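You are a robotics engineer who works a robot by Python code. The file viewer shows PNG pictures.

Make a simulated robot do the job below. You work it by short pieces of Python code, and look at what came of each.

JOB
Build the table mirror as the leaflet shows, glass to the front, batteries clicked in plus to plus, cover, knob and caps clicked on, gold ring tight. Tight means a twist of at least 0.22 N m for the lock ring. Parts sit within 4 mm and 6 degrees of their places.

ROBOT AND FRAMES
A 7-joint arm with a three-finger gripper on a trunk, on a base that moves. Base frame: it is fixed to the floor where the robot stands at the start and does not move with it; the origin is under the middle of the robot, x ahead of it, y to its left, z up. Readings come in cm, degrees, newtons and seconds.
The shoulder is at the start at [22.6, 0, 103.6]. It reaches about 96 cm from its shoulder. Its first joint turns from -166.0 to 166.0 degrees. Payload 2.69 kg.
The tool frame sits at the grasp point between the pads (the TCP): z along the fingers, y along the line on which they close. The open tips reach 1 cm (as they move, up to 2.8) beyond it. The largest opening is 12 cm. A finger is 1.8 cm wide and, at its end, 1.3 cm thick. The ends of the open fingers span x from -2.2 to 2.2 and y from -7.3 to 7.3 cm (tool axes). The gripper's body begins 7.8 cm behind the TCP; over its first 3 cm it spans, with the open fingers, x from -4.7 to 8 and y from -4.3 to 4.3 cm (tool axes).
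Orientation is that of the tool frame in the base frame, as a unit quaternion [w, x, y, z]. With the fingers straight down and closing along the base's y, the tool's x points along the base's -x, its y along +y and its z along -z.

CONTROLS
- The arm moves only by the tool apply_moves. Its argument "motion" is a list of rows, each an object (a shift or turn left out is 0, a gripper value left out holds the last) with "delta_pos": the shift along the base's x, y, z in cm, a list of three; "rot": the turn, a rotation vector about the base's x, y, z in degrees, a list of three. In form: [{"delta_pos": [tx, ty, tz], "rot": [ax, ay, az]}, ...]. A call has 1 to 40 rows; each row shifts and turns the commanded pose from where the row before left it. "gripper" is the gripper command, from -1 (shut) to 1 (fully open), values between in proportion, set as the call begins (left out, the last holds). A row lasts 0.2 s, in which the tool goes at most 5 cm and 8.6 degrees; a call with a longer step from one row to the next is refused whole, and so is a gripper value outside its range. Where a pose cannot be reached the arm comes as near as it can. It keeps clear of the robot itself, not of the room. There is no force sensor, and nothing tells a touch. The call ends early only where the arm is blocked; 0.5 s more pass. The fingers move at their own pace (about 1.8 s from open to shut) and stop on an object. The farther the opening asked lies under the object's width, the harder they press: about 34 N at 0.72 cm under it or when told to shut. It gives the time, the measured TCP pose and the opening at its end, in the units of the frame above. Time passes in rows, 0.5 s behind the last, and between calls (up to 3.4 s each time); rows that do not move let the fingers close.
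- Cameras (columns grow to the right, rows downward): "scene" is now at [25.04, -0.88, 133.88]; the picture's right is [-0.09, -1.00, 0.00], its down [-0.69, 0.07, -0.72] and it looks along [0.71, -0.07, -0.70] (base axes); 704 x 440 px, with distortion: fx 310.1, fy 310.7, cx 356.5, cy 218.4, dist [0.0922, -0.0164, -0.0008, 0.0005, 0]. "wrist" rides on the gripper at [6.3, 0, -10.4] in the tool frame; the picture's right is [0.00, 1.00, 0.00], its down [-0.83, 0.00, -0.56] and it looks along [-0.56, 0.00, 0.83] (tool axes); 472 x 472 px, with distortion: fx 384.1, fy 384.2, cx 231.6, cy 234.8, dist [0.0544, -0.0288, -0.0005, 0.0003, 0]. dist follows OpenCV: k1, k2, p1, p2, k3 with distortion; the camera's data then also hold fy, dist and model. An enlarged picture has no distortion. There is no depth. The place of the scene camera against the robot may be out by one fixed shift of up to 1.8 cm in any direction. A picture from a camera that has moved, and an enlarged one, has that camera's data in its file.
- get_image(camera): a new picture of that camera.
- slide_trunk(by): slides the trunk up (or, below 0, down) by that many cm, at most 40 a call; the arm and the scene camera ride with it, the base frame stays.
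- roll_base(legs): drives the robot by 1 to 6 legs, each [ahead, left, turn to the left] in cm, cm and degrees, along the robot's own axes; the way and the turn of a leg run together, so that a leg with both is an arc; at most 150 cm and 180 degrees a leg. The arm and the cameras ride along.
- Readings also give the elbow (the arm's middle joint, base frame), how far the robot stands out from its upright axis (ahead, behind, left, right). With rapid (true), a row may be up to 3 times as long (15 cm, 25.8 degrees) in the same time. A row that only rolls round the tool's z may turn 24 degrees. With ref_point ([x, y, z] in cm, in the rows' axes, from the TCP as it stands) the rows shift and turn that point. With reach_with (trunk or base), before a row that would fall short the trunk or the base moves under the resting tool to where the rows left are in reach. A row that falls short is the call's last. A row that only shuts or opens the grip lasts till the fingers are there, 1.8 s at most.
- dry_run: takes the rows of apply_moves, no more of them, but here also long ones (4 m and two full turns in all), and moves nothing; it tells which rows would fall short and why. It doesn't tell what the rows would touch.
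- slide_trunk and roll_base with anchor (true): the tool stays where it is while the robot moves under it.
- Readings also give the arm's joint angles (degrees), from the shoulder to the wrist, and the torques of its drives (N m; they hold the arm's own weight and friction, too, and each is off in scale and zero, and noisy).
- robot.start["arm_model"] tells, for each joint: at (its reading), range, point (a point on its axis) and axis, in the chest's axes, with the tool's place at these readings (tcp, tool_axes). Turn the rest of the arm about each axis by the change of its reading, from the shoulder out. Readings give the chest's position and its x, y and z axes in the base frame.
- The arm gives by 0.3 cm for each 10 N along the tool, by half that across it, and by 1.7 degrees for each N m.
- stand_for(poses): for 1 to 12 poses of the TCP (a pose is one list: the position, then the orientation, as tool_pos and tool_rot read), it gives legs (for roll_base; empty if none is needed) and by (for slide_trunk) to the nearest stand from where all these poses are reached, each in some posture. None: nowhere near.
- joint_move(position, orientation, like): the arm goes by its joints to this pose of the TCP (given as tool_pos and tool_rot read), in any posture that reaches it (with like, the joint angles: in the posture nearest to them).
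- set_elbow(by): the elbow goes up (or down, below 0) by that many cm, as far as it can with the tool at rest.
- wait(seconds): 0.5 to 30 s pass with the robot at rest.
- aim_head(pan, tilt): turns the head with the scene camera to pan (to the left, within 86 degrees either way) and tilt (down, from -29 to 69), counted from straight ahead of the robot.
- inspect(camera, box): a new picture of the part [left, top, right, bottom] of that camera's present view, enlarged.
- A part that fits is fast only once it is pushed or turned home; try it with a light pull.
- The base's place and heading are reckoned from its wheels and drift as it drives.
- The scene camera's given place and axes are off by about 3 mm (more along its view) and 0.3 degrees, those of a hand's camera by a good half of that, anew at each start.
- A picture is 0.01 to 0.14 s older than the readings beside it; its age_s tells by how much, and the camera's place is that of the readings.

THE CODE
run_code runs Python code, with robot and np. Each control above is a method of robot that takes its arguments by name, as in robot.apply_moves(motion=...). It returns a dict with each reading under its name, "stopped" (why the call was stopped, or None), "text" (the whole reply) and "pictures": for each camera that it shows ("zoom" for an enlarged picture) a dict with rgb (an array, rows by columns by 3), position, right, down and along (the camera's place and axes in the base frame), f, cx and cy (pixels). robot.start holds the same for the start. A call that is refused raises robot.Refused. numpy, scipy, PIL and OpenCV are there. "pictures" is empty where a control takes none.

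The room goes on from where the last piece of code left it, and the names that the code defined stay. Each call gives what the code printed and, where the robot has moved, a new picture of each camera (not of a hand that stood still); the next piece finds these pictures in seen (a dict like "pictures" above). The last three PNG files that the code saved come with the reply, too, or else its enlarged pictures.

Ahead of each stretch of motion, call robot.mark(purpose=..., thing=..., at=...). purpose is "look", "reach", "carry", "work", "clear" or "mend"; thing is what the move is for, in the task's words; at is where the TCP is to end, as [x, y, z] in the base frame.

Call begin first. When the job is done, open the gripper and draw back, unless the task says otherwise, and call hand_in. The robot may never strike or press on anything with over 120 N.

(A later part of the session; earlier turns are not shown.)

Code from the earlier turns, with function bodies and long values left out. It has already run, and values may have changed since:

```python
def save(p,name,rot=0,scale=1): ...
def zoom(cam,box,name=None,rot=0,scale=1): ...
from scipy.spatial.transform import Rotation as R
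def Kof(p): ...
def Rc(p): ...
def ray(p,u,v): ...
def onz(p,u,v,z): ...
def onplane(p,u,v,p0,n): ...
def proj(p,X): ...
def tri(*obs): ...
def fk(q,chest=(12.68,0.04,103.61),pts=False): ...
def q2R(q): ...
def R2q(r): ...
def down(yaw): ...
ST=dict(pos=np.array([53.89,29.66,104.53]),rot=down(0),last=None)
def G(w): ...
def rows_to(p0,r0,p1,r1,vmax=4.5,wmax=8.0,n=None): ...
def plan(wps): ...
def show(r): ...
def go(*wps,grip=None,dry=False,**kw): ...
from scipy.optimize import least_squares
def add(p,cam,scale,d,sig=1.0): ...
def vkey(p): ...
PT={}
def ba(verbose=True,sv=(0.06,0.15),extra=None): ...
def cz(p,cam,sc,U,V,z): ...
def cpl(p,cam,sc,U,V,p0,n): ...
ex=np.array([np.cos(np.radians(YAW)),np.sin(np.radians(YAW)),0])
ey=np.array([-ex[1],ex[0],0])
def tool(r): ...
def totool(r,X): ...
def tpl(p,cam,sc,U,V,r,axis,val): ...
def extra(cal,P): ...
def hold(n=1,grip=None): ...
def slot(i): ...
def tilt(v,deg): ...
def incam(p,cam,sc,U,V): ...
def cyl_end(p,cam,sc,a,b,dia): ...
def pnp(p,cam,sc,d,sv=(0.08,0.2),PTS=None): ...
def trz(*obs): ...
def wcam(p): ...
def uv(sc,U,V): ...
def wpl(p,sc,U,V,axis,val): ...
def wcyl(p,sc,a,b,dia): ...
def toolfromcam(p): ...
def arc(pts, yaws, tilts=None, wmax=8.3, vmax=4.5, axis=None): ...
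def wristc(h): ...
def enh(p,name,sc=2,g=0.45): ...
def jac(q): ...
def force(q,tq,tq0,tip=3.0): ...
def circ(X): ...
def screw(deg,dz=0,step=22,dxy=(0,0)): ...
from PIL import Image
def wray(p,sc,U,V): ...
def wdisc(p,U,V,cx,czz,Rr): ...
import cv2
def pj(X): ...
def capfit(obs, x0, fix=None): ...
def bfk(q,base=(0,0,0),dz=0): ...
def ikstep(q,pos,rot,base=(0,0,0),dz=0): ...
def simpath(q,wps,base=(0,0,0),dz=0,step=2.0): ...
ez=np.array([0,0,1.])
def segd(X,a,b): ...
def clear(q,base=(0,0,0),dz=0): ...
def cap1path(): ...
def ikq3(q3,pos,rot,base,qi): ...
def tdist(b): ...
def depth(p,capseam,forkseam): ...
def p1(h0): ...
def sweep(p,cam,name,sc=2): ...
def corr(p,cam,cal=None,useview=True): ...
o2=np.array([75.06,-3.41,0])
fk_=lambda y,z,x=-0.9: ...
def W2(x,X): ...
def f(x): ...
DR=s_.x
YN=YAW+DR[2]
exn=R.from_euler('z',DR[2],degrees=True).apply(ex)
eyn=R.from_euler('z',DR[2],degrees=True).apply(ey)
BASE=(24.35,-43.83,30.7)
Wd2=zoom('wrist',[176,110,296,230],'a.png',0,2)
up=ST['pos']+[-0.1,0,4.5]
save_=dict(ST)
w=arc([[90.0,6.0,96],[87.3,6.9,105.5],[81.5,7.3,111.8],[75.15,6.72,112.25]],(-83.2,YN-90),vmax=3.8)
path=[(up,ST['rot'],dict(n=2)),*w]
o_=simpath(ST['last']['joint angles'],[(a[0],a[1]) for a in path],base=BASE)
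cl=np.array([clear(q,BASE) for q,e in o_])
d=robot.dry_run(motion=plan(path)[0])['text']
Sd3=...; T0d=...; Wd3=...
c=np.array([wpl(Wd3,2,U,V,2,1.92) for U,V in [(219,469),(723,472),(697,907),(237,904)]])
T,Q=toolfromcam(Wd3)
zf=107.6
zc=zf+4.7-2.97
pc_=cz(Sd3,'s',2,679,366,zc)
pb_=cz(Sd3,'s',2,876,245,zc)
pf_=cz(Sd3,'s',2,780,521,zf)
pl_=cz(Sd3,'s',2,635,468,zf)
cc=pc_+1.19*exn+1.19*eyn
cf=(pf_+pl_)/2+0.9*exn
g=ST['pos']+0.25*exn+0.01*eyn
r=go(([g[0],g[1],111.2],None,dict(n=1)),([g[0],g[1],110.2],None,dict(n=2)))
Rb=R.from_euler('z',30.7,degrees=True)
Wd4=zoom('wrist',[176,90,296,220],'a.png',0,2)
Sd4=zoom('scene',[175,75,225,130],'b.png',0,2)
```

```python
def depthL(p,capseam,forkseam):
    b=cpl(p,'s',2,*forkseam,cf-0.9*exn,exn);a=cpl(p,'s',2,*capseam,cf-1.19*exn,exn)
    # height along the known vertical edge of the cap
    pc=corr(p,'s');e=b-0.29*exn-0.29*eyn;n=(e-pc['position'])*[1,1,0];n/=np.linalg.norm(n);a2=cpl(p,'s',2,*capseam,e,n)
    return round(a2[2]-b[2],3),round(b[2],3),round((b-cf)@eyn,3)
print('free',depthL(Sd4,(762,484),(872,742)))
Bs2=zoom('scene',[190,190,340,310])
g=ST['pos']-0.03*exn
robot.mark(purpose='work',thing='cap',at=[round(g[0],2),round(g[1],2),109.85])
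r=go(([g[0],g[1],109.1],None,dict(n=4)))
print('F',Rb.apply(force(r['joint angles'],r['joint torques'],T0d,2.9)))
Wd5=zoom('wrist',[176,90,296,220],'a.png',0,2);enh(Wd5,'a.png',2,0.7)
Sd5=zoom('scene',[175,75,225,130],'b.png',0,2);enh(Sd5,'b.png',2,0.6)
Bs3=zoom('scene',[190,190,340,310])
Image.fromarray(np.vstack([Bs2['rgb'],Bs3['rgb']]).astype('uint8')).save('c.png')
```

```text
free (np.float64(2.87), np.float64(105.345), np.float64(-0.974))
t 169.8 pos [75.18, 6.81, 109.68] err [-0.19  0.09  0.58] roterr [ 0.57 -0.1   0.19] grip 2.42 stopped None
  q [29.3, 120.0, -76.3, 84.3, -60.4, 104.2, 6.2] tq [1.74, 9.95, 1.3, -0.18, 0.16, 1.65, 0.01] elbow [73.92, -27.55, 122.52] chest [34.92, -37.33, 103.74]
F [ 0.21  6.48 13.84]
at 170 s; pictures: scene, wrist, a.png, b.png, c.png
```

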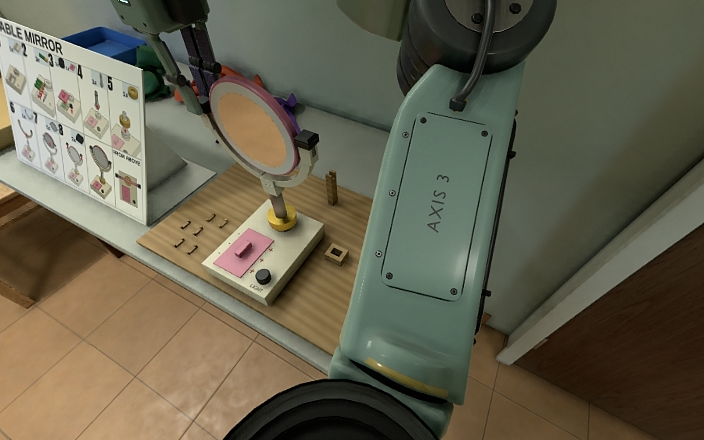

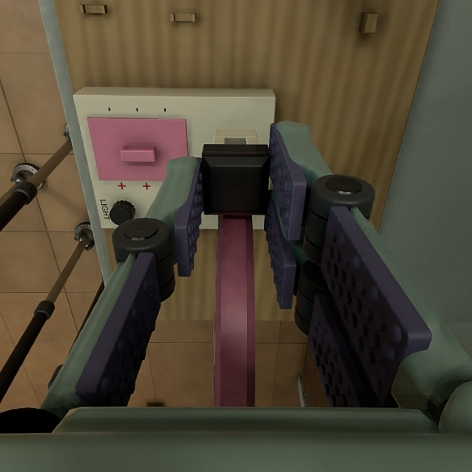

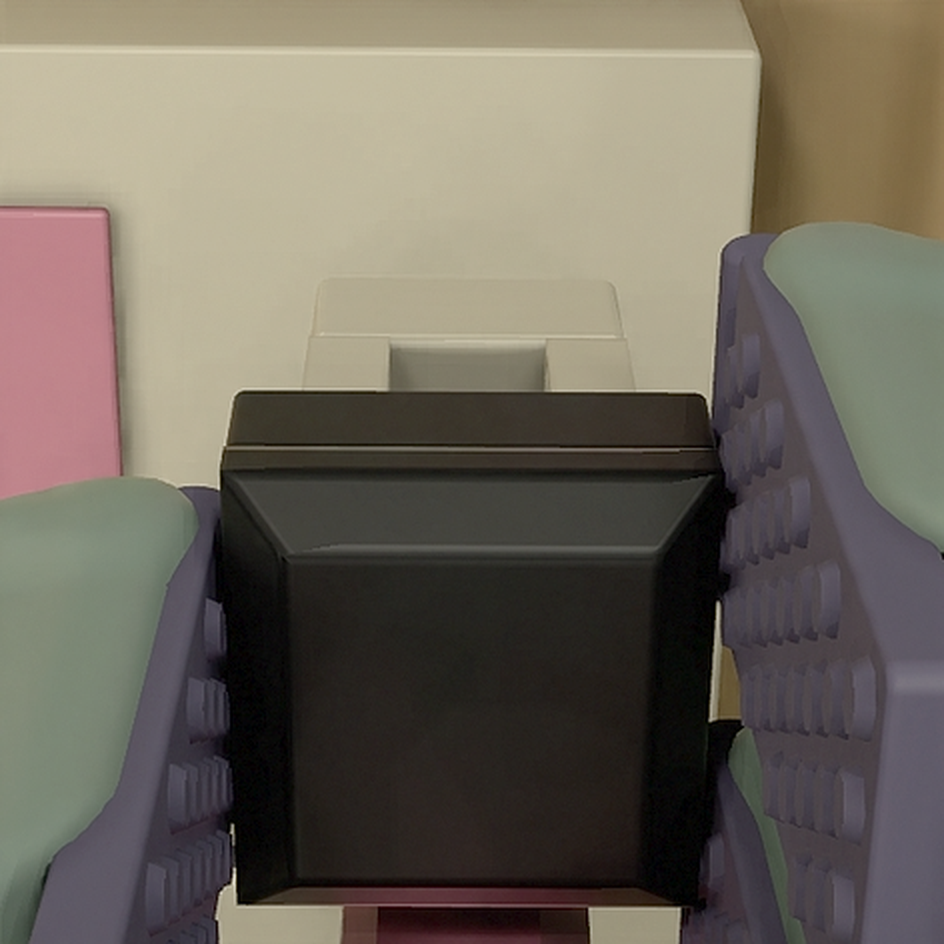

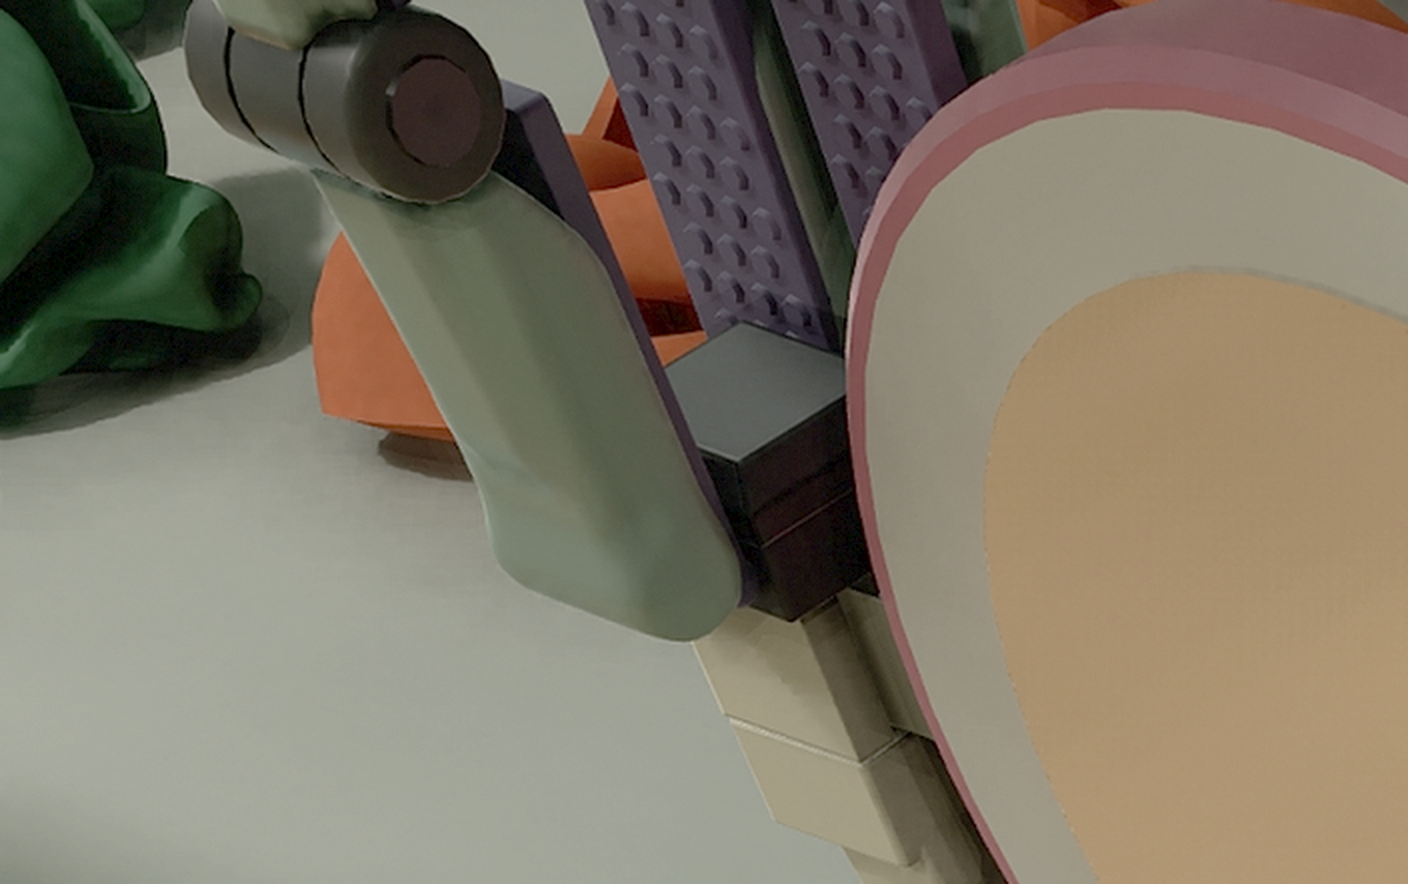

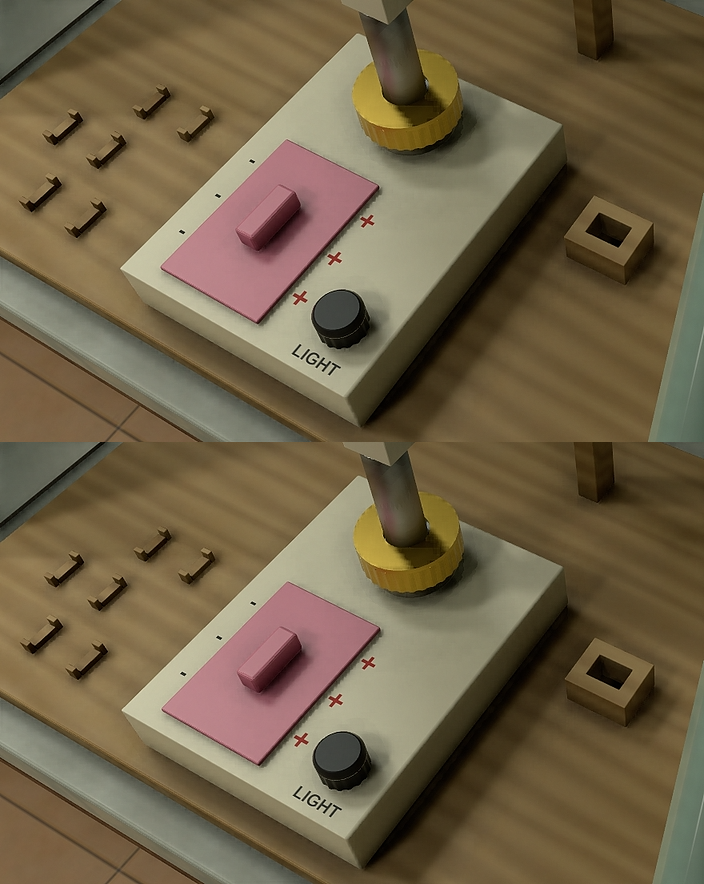

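```python
print('pressed',depthL(Sd5,(761,546),(860,763)))
g=ST['pos'].copy()
robot.mark(purpose='work',thing='cap',at=[round(g[0],2),round(g[1],2),110.25])
r=go(([g[0],g[1],110.25],None,dict(n=3)))
print('F',Rb.apply(force(r['joint angles'],r['joint torques'],T0d,2.9)))
Wd6=zoom('wrist',[176,90,296,220],'a.png',0,2);enh(Wd6,'a.png',2,0.7)
Sd6=zoom('scene',[175,75,225,130],'b.png',0,2);enh(Sd6,'b.png',2,0.6)
```

```text
pressed (np.float64(2.509), np.float64(105.015), np.float64(-0.573))
t 170.9 pos [75.37, 6.58, 110.1] err [-0.   -0.14 -0.15] roterr [ 0.    0.16 -0.05] grip 2.42 stopped None
  q [29.3, 120.4, -76.1, 83.5, -60.0, 105.2, 5.9] tq [-0.62, 15.37, 8.12, -4.13, -0.18, -0.52, 0.01] elbow [74.36, -28.08, 122.45] chest [34.97, -37.35, 103.7]
F [-0.69 -1.7  -3.73]
at 171 s; pictures: scene, wrist, a.png, b.png
```

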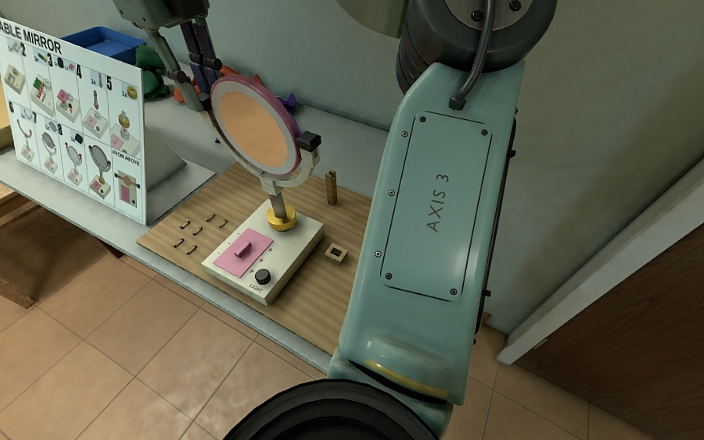

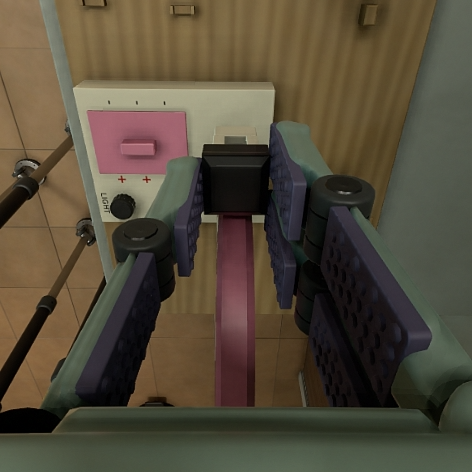

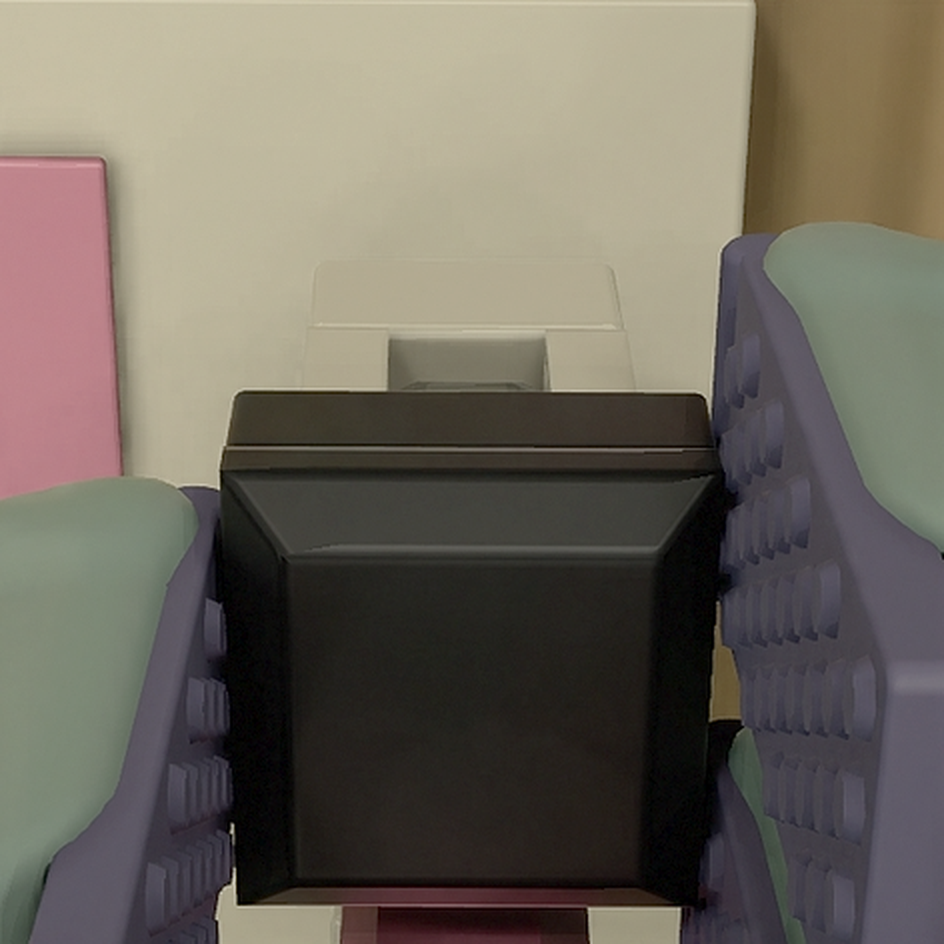

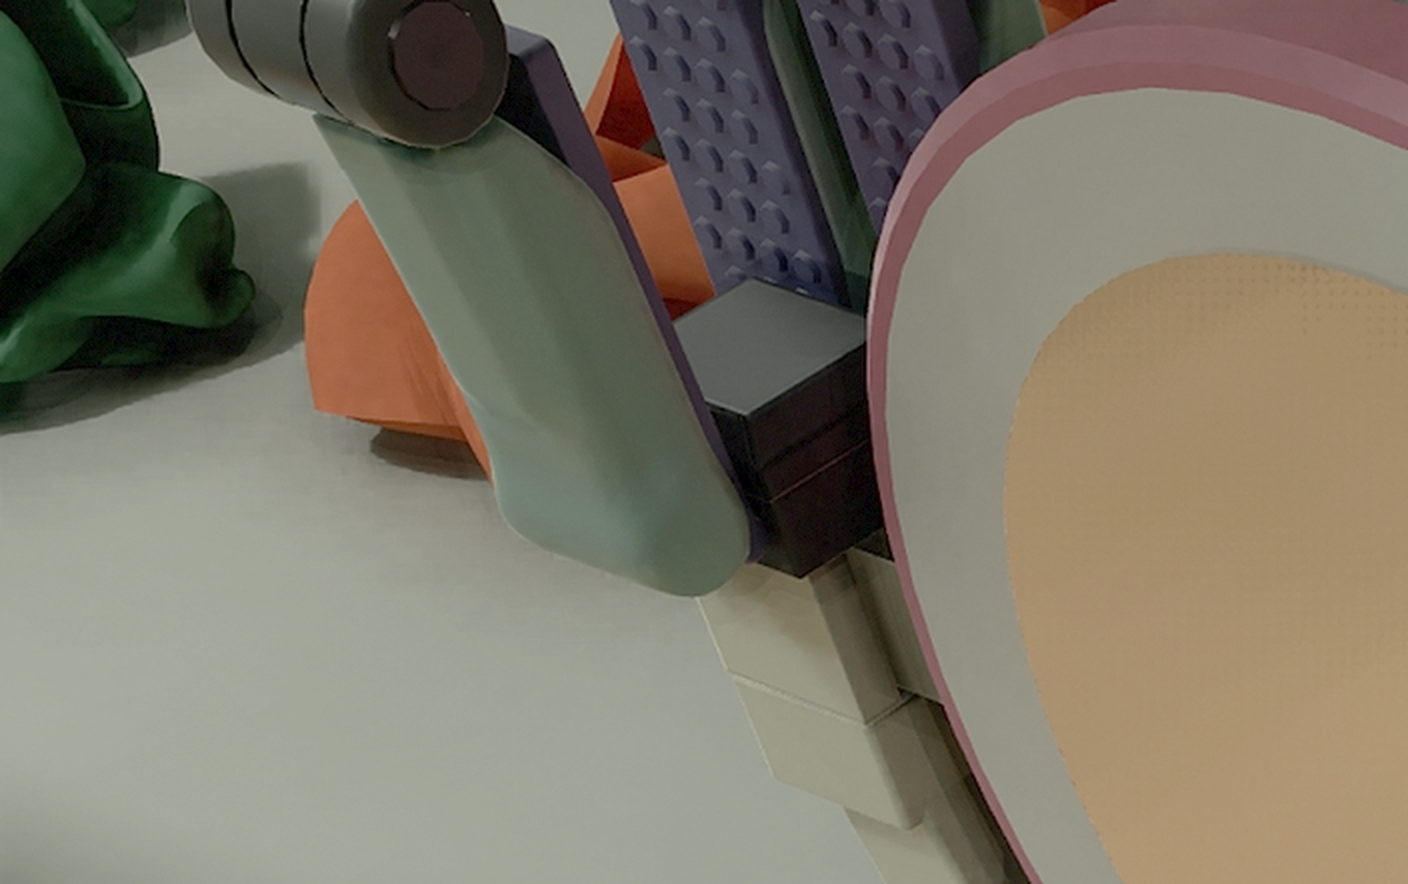

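```python
print('pulled',depthL(Sd6,(770,501),(866,724)))
g=ST['pos'].copy();END=[63.5,0.0,120.0]
robot.mark(purpose='clear',thing='cap',at=END)
r=go(([g[0],g[1],109.72],None,dict(n=2)))
print('F',Rb.apply(force(r['joint angles'],r['joint torques'],T0d,2.9)))
r=hold(1,grip=3.6)
up=np.array([g[0]-0.1,g[1]+0.2,113.6])
save_=dict(ST);ST['pos']=up;w=arc([[72.5,6.5,117.0],[67.5,3.8,119.3],END],(YN-90,YN-90),vmax=3.6);ST.update(save_)
path=[(up,ST['rot'],dict(n=2)),*w]
o_=simpath(ST['last']['joint angles'],[(a[0],a[1]) for a in path],base=BASE);cl=np.array([clear(q,BASE) for q,e in o_]);print(cl.min(0),o_[-1])
d=robot.dry_run(motion=plan(path)[0])['text'];print(d)
if d.startswith('every'):
    r=go(*path,grip=12)
    E1=zoom('scene',[175,60,345,215],'a.png',0,2)
    E2=zoom('scene',[190,180,340,310],'b.png',0,2)
```

```text
pulled (np.float64(2.511), np.float64(105.538), np.float64(-1.019))
t 171.5 pos [75.36, 6.55, 109.92] err [-0.01 -0.17  0.2 ] roterr [-0.08 -0.08  0.11] grip 2.42 stopped None
  q [29.2, 120.3, -76.3, 83.9, -60.2, 104.9, 6.1] tq [-0.06, 13.1, 5.06, -2.95, 0.02, 0.36, -0.04] elbow [74.37, -27.91, 122.45] chest [34.94, -37.33, 103.74]
F [-0.07  1.62  3.68]
t 172.3 pos [75.5, 6.55, 109.79] err [ 0.13 -0.17  0.07] roterr [-0.16  0.    0.11] grip 3.54 stopped None
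  q [29.3, 120.1, -76.4, 84.1, -60.3, 104.8, 6.0] tq [-0.35, 14.46, 6.97, -3.38, -0.01, -0.15, 0.06] elbow [74.31, -27.76, 122.32] chest [34.96, -37.34, 103.71]
[ 8.42 19.42] (array([ 32.55, 124.  , -56.04,  92.22, -49.21, 115.  ,  24.09]), np.float64(0.024516829875340745))
would fall short: row 6 (row 6: joint 2, 6 at its end (1 is at the shoulder); short by 3.2 cm and 1.0 degrees; no clear posture reaches the last pose from here; it does with the base 10.0 cm ahead and 0.0 to the left; it does with the tool turned by [1.0, 15.0, 0.0] degrees about the base axes; with reach_with the robot looks for a place from which the rows are in reach)
at 172 s; pictures: scene, wrist
```

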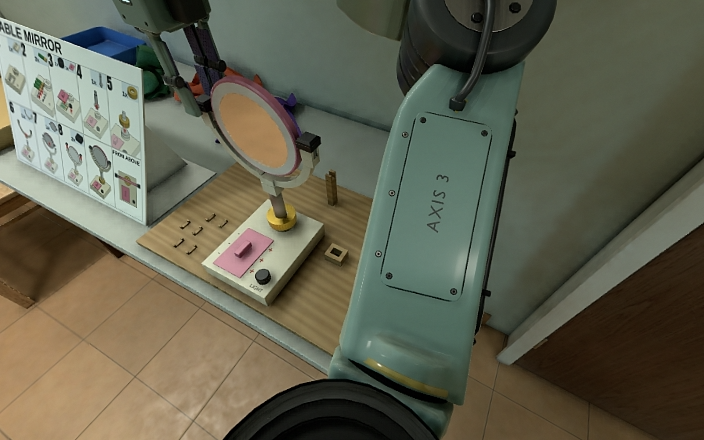

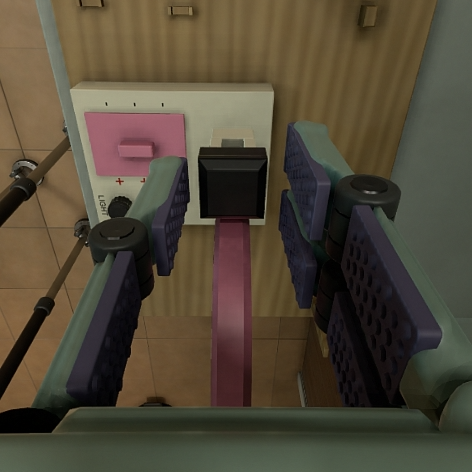

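```python
up=np.array([g[0]-0.1,g[1]+0.3,113.2]);END=[58.0,7.0,118.0]
save_=dict(ST);ST['pos']=up;w=arc([[72.0,8.3,115.6],[65,8.5,117.3],END],(YN-90,YN-85),tilts=(0,25),axis=np.array([1.,0,0]),vmax=3.6);ST.update(save_)
path=[(up,ST['rot'],dict(n=2)),*w]
o_=simpath(ST['last']['joint angles'],[(a[0],a[1]) for a in path],base=BASE);cl=np.array([clear(q,BASE) for q,e in o_]);print(cl.min(0),o_[-1],path[-1][1].apply([0,0,1]))
d=robot.dry_run(motion=plan(path)[0])['text'];print(d)
if d.startswith('every') and cl.min()>4:
    robot.mark(purpose='clear',thing='cap',at=END)
    r=go(*path,grip=12)
    E1=zoom('scene',[175,60,345,215],'a.png',0,2)
    E2=zoom('scene',[190,180,340,310],'b.png',0,2)
```

```text
[ 8.1  19.03] (array([ 37.44, 123.54, -52.2 , 107.3 , -56.48,  87.03,  26.67]), np.float64(8.798217867145546e-06)) [ 0.    0.42 -0.91]
every row is in reach
t 174.4 pos [57.83, 6.86, 118.19] err [-0.17 -0.14  0.19] roterr [ 0.34 -0.23  0.05] grip 12.01 stopped None
  q [30.2, 115.3, -47.7, 107.8, -64.3, 96.3, 32.0] tq [0.2, 11.08, 5.87, -4.79, -0.4, -0.66, -0.04] elbow [75.12, -28.72, 121.04] chest [35.11, -37.16, 103.55]
at 174 s; pictures: scene, wrist, a.png, b.png
```

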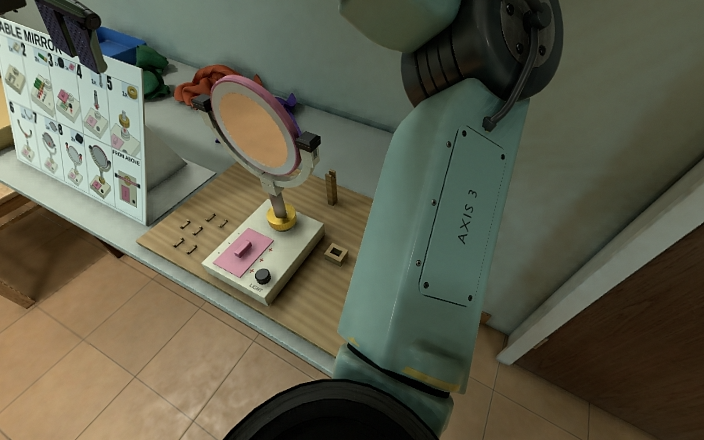

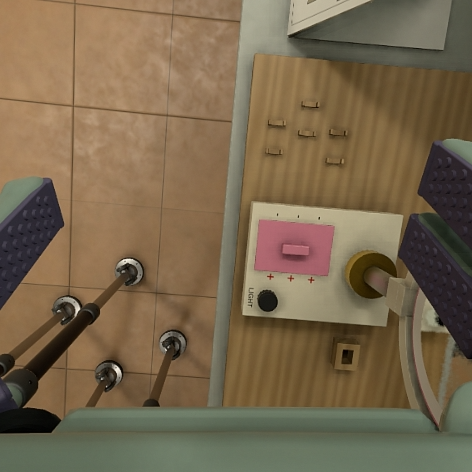

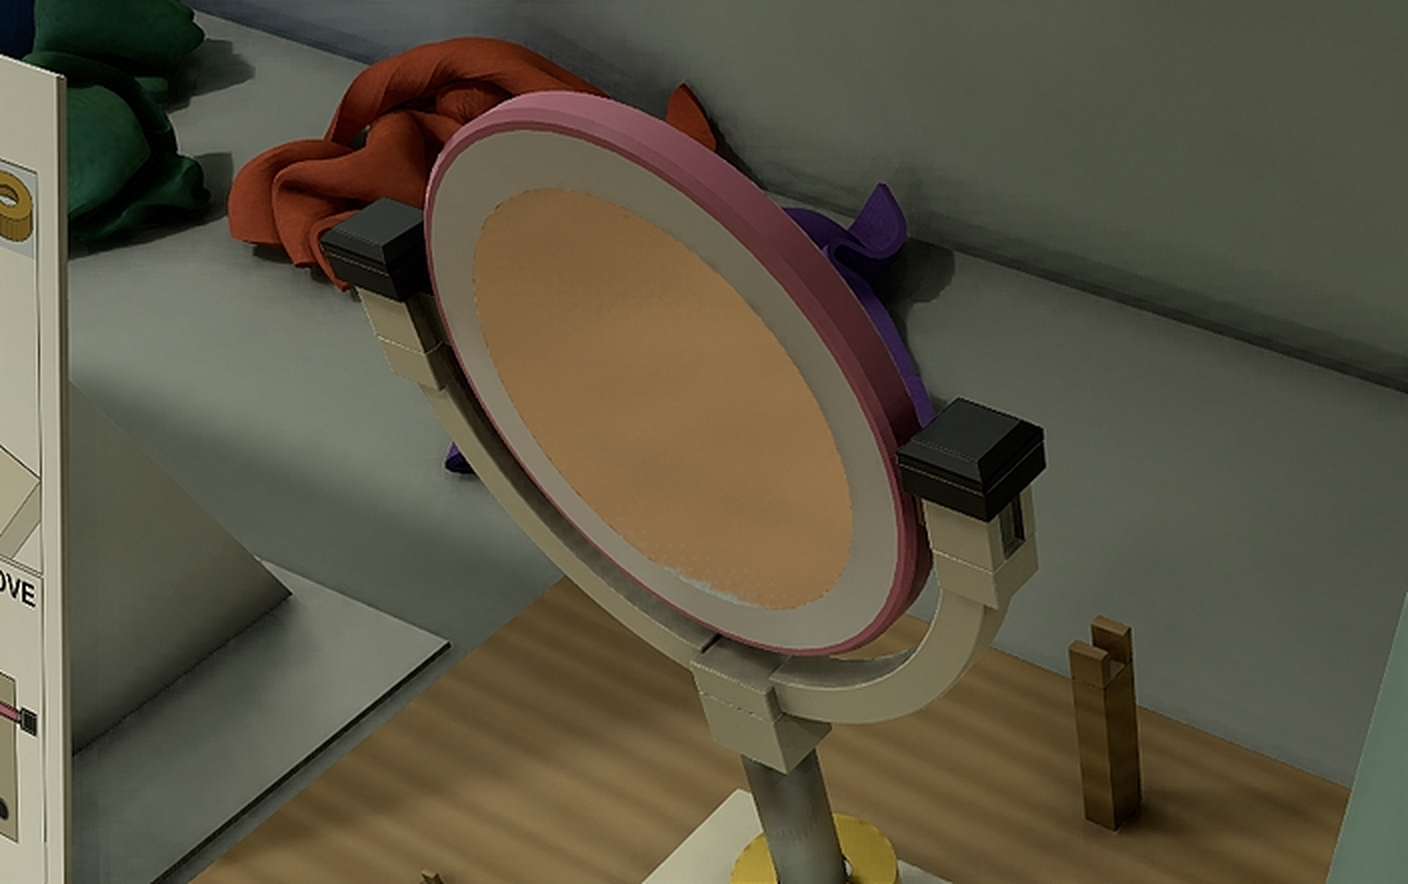

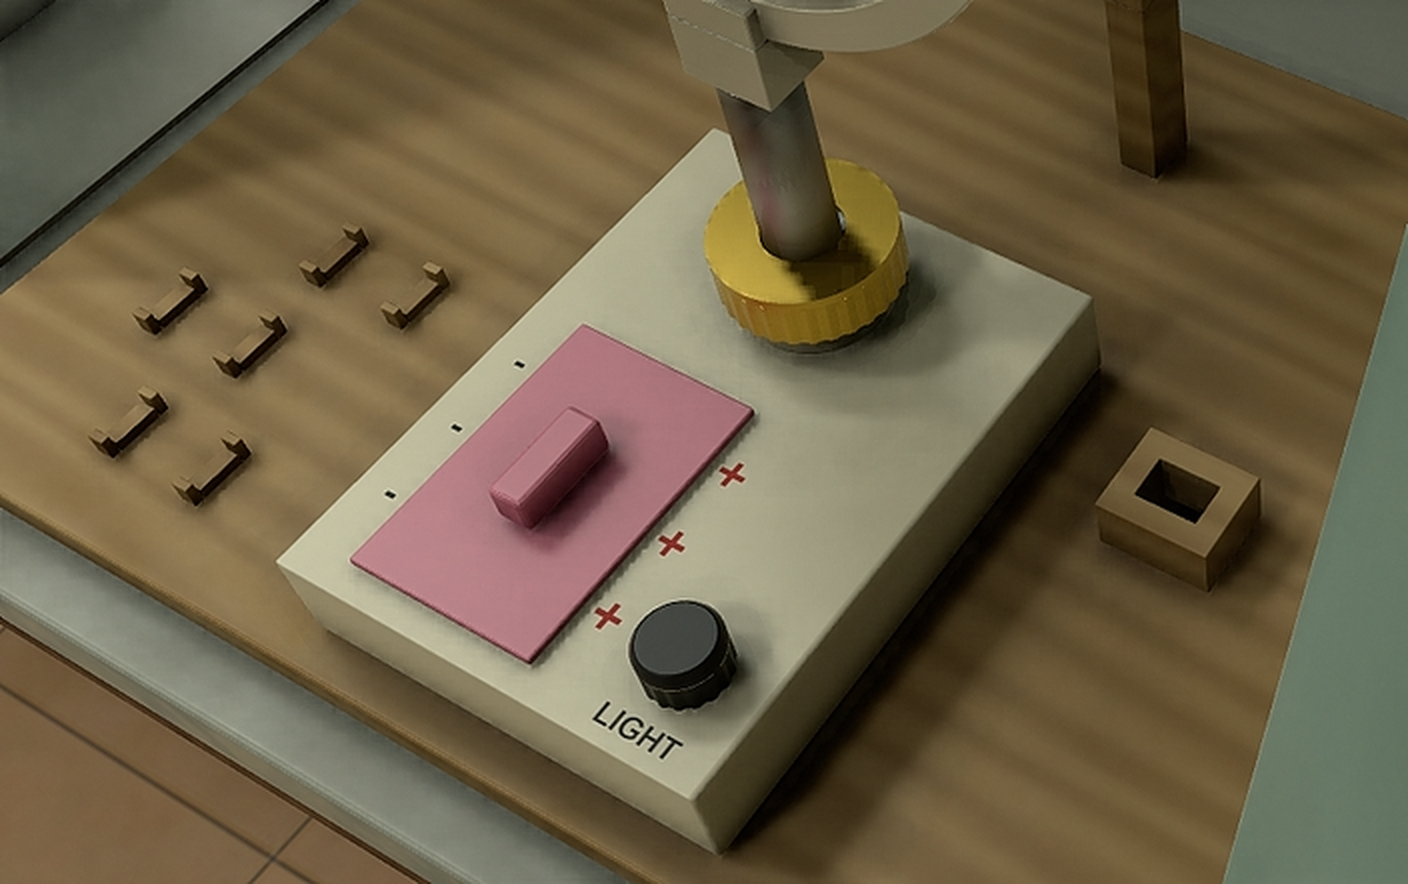

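```python
K2=[(E2,PT['P1'],(607,617)),(E2,PT['P2'],(671,544)),(E2,PT['P3'],(732,475)),(E2,PT['M1'],(390,494)),(E2,PT['M2'],(456,428)),(E2,PT['M3'],(519,364)),(E2,PT['FL'],(276,562)),(E2,PT['FR'],(693,799)),(E2,PT['BR'],(1092,297)),(E2,PT['BL'],(713,128))]
def f(x): return np.concatenate([proj(corr(p,'s'),W2(x,X)[None])[0]-((np.array(uv_)+.5)/2-.5) for p,X,uv_ in K2])
s_=least_squares(f,DR);D2=s_.x;print('base pose',D2,np.sqrt(np.mean(s_.fun**2)))
Rz=R.from_euler('z',D2[2],degrees=True);e1,e2=Rz.apply(ex),Rz.apply(ey);c0=W2(D2,o2)
def loc(X): return np.round([(X-c0)@e1,(X-c0)@e2,X[2]-D2[3]],2)
for nm,(U,V),x in (('L seam out',(377,336),-.9),('L seam in',(426,356),-.9),('R seam in',(934,551),-.9),('R seam out',(993,574),-.9),('hub foot L',(722,745),-1.08),('hub foot R',(786,773),-1.08),('L cap seam',(389,270),-1.19),('R cap seam',(985,490),-1.19)):
    print(nm,loc(cpl(E1,'s',2,U,V,c0+x*e1,e1)))
im=np.asarray(E1['rgb']).astype(float);m=((im[...,0]-im[...,2])>32)&(im[...,1]>0.62*im[...,0])
from scipy import ndimage as ni
lab,n=ni.label(m);m=ni.binary_fill_holes(lab==lab[200,330]);cs=max(cv2.findContours(m.astype('uint8'),cv2.RETR_EXTERNAL,cv2.CHAIN_APPROX_NONE)[0],key=len)[:,0].astype(float)[::4]
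def g_(x,ret=False):
    Rr=R.from_rotvec(x[2]*e2+x[3]*ez,degrees=True);n_=Rr.apply(e1);cen=c0+x[0]*e2+x[1]*ez-0.72*n_
    P=np.array([onplane(corr(E1,'s'),u,v,cen,n_) for u,v in cs]);return np.linalg.norm(P-cen,axis=1)-x[4]
s2=least_squares(g_,[0,106,0,0,5.6],loss='soft_l1',f_scale=0.03);print('mirror: side offset, height, tilt, yaw, R',np.round(s2.x,2),np.median(abs(s2.fun)))
E3=zoom('scene',[255,165,305,235],'a.png',0,2)
E4=zoom('wrist',[235,195,410,330],'b.png',0,2)
```

```text
base pose [-0.25  1.27  0.6  -0.07] 0.34217661827528983
L seam out [ -0.9    9.86 105.31]
L seam in [ -0.9    8.1  105.26]
R seam in [ -0.9   -8.3  105.19]
R seam out [ -0.9   -9.98 105.18]
hub foot L [-1.08  1.05 94.27]
hub foot R [-1.08 -1.35 94.28]
L cap seam [ -1.19   7.78 108.01]
R cap seam [ -1.19 -10.32 107.91]
mirror: side offset, height, tilt, yaw, R [ -0.03 106.08   0.01   0.23   5.81] 0.021319594727471802
at 174 s; pictures: a.png, b.png
```

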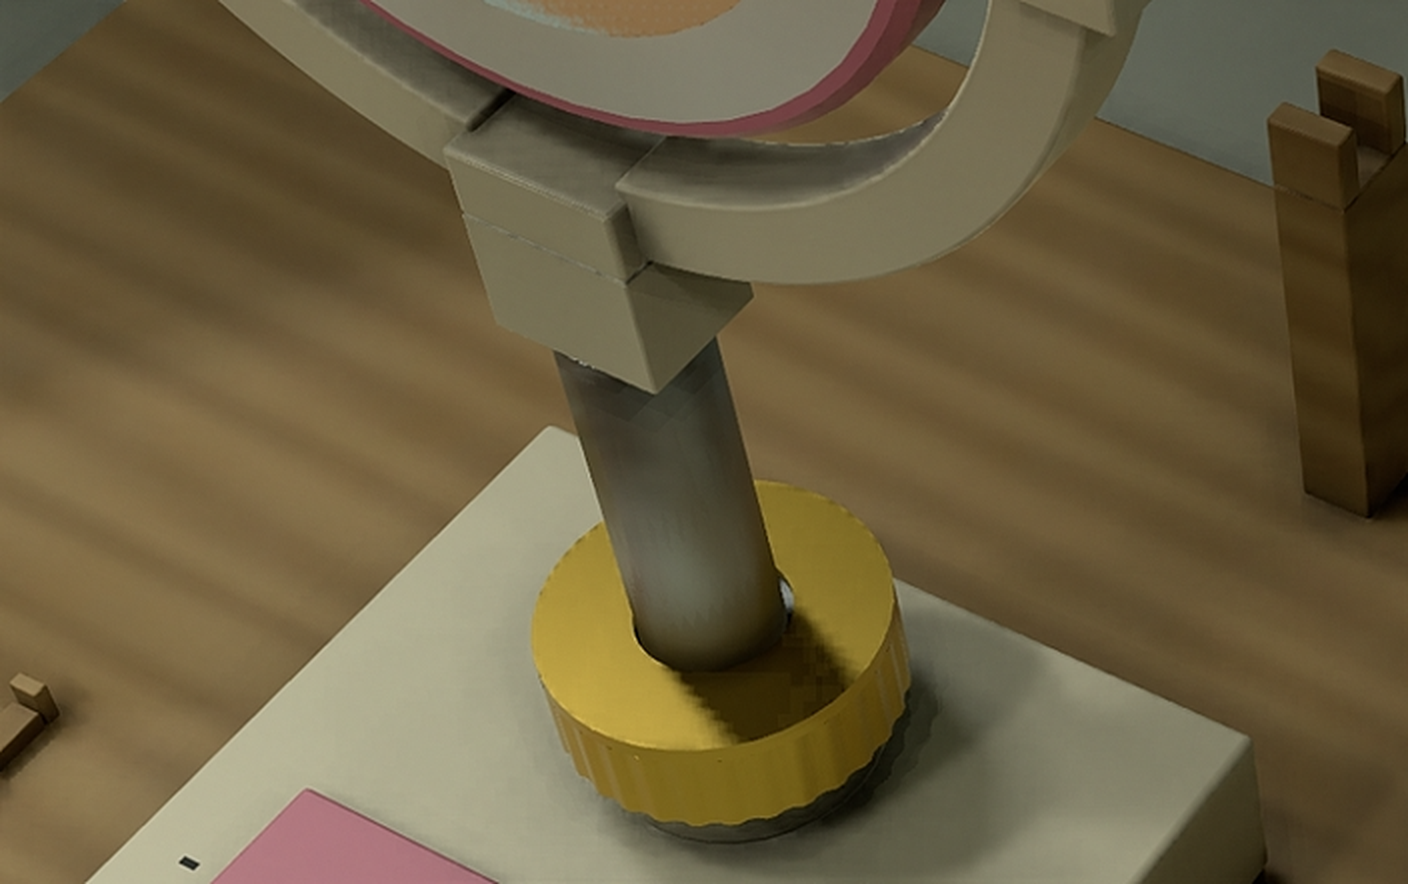

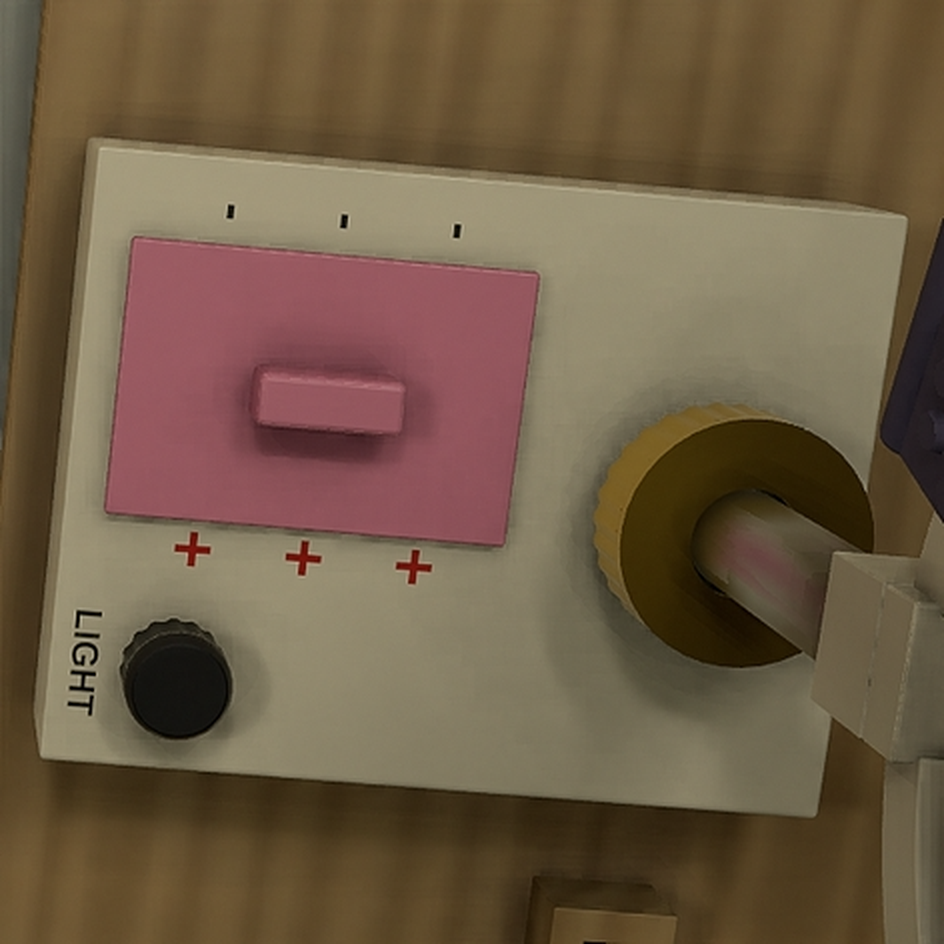

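```python
E5=zoom('scene',[180,85,225,130],'a.png',0,2);enh(E5,'a.png',2,0.55)
E6=zoom('scene',[288,125,333,172],'b.png',0,2);enh(E6,'b.png',2,0.55)
```

```text
at 174 s; pictures: a.png, b.png
```

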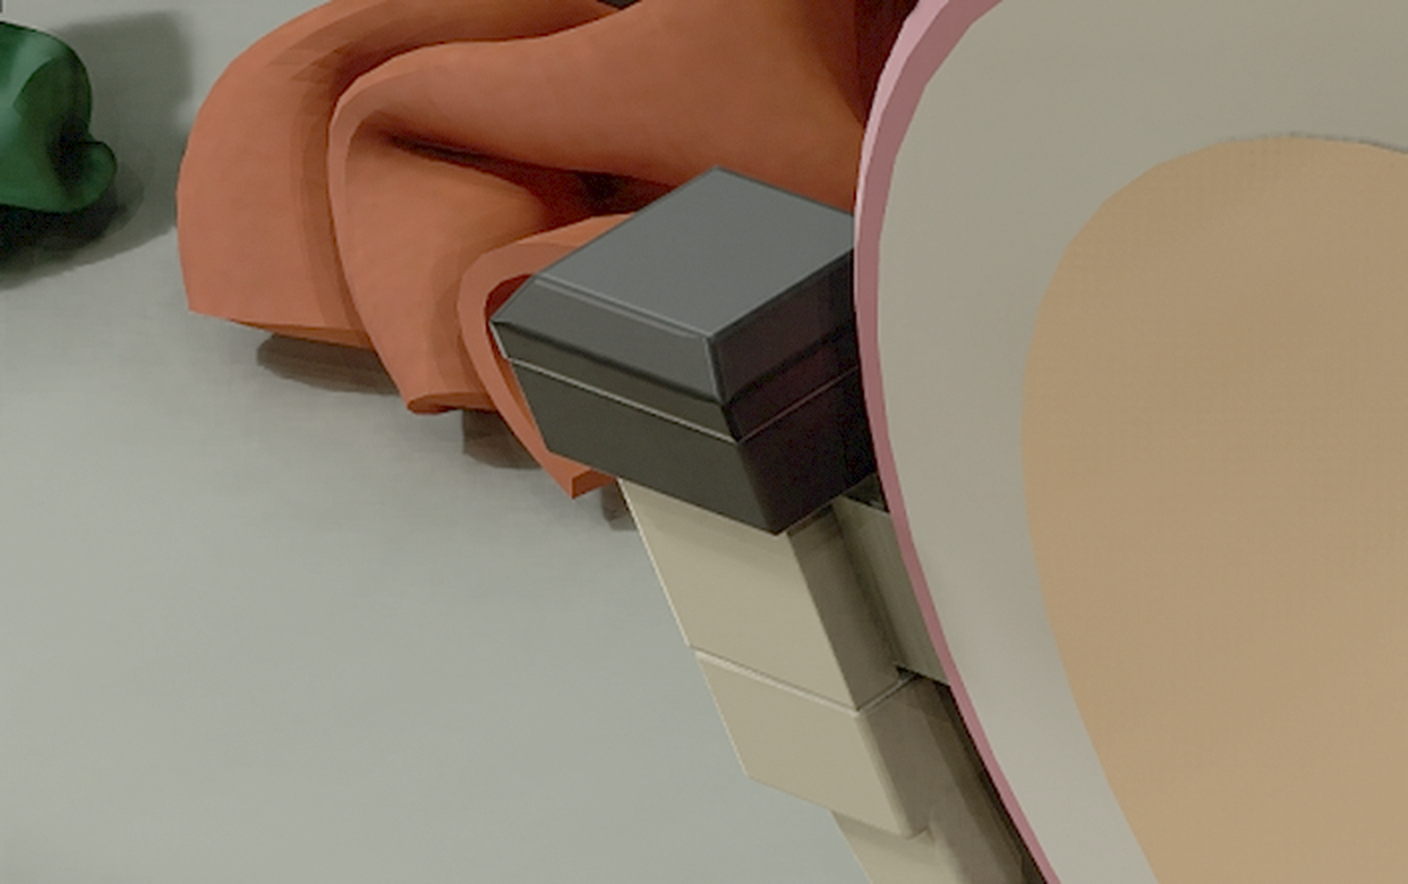

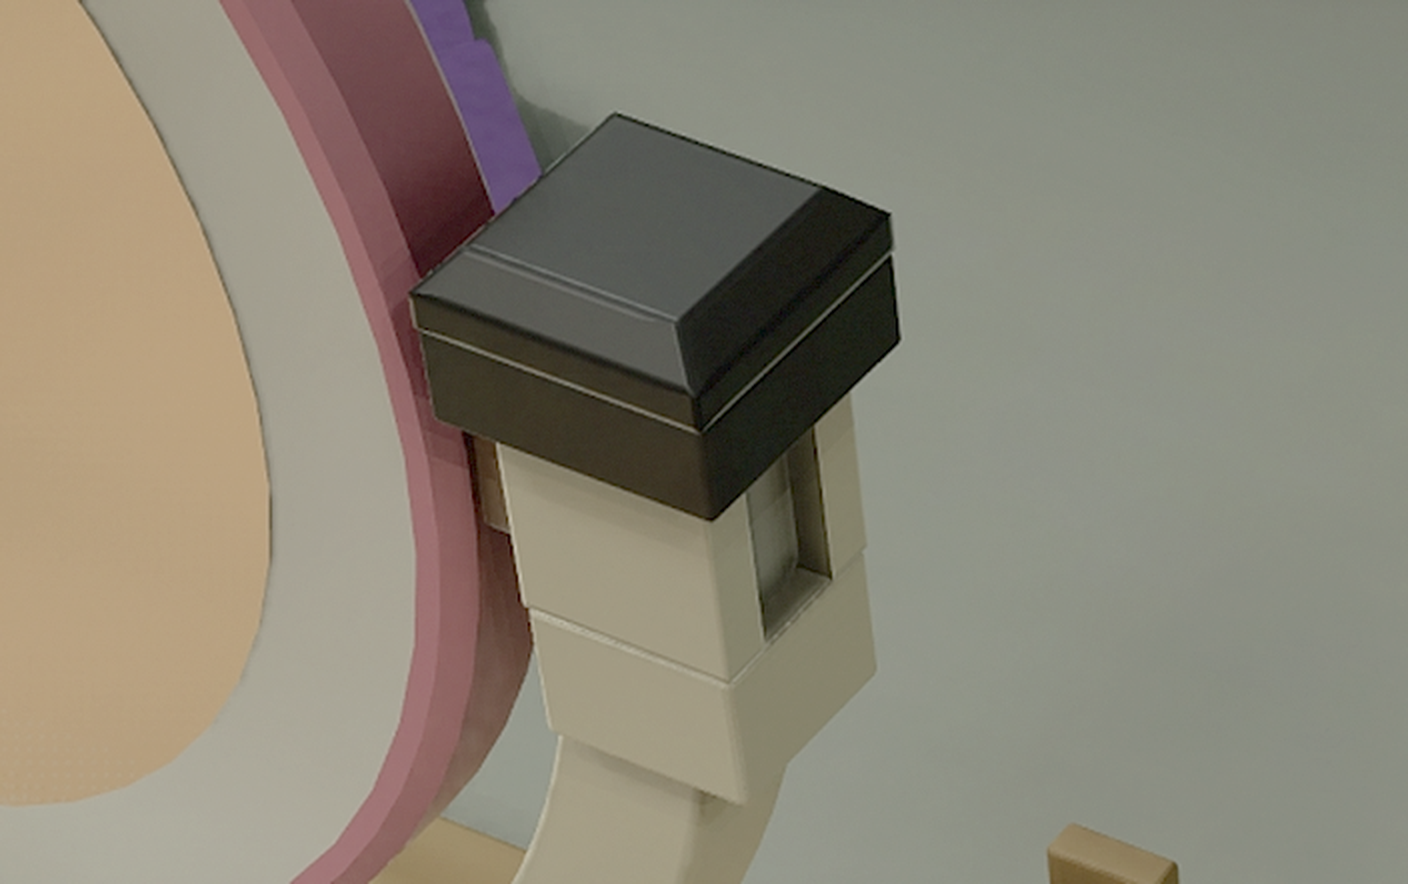

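```python
for nm,p,cs_,fs in (('left',E5,(739,443),(857,712)),('right',E6,(701,433),(731,684))):
    b=cpl(p,'s',2,*fs,c0-0.9*e1,e1);e=b-0.29*e1-0.29*e2;n=(e-corr(p,'s')['position'])*[1,1,0];n/=np.linalg.norm(n);a=cpl(p,'s',2,*cs_,e,n)
    print(nm,'cap roof above slot floor',round(a[2]-b[2],2),'(prongs 2.5)','side miss',round(float(np.linalg.norm((a-e)[:2])),2))
```

```text
left cap roof above slot floor 2.51 (prongs 2.5) side miss 0.01
right cap roof above slot floor 2.52 (prongs 2.5) side miss 0.01
at 174 s; pictures: none, as the robot has not moved
```

Request:
hand_in()

```text
Handed in.
```

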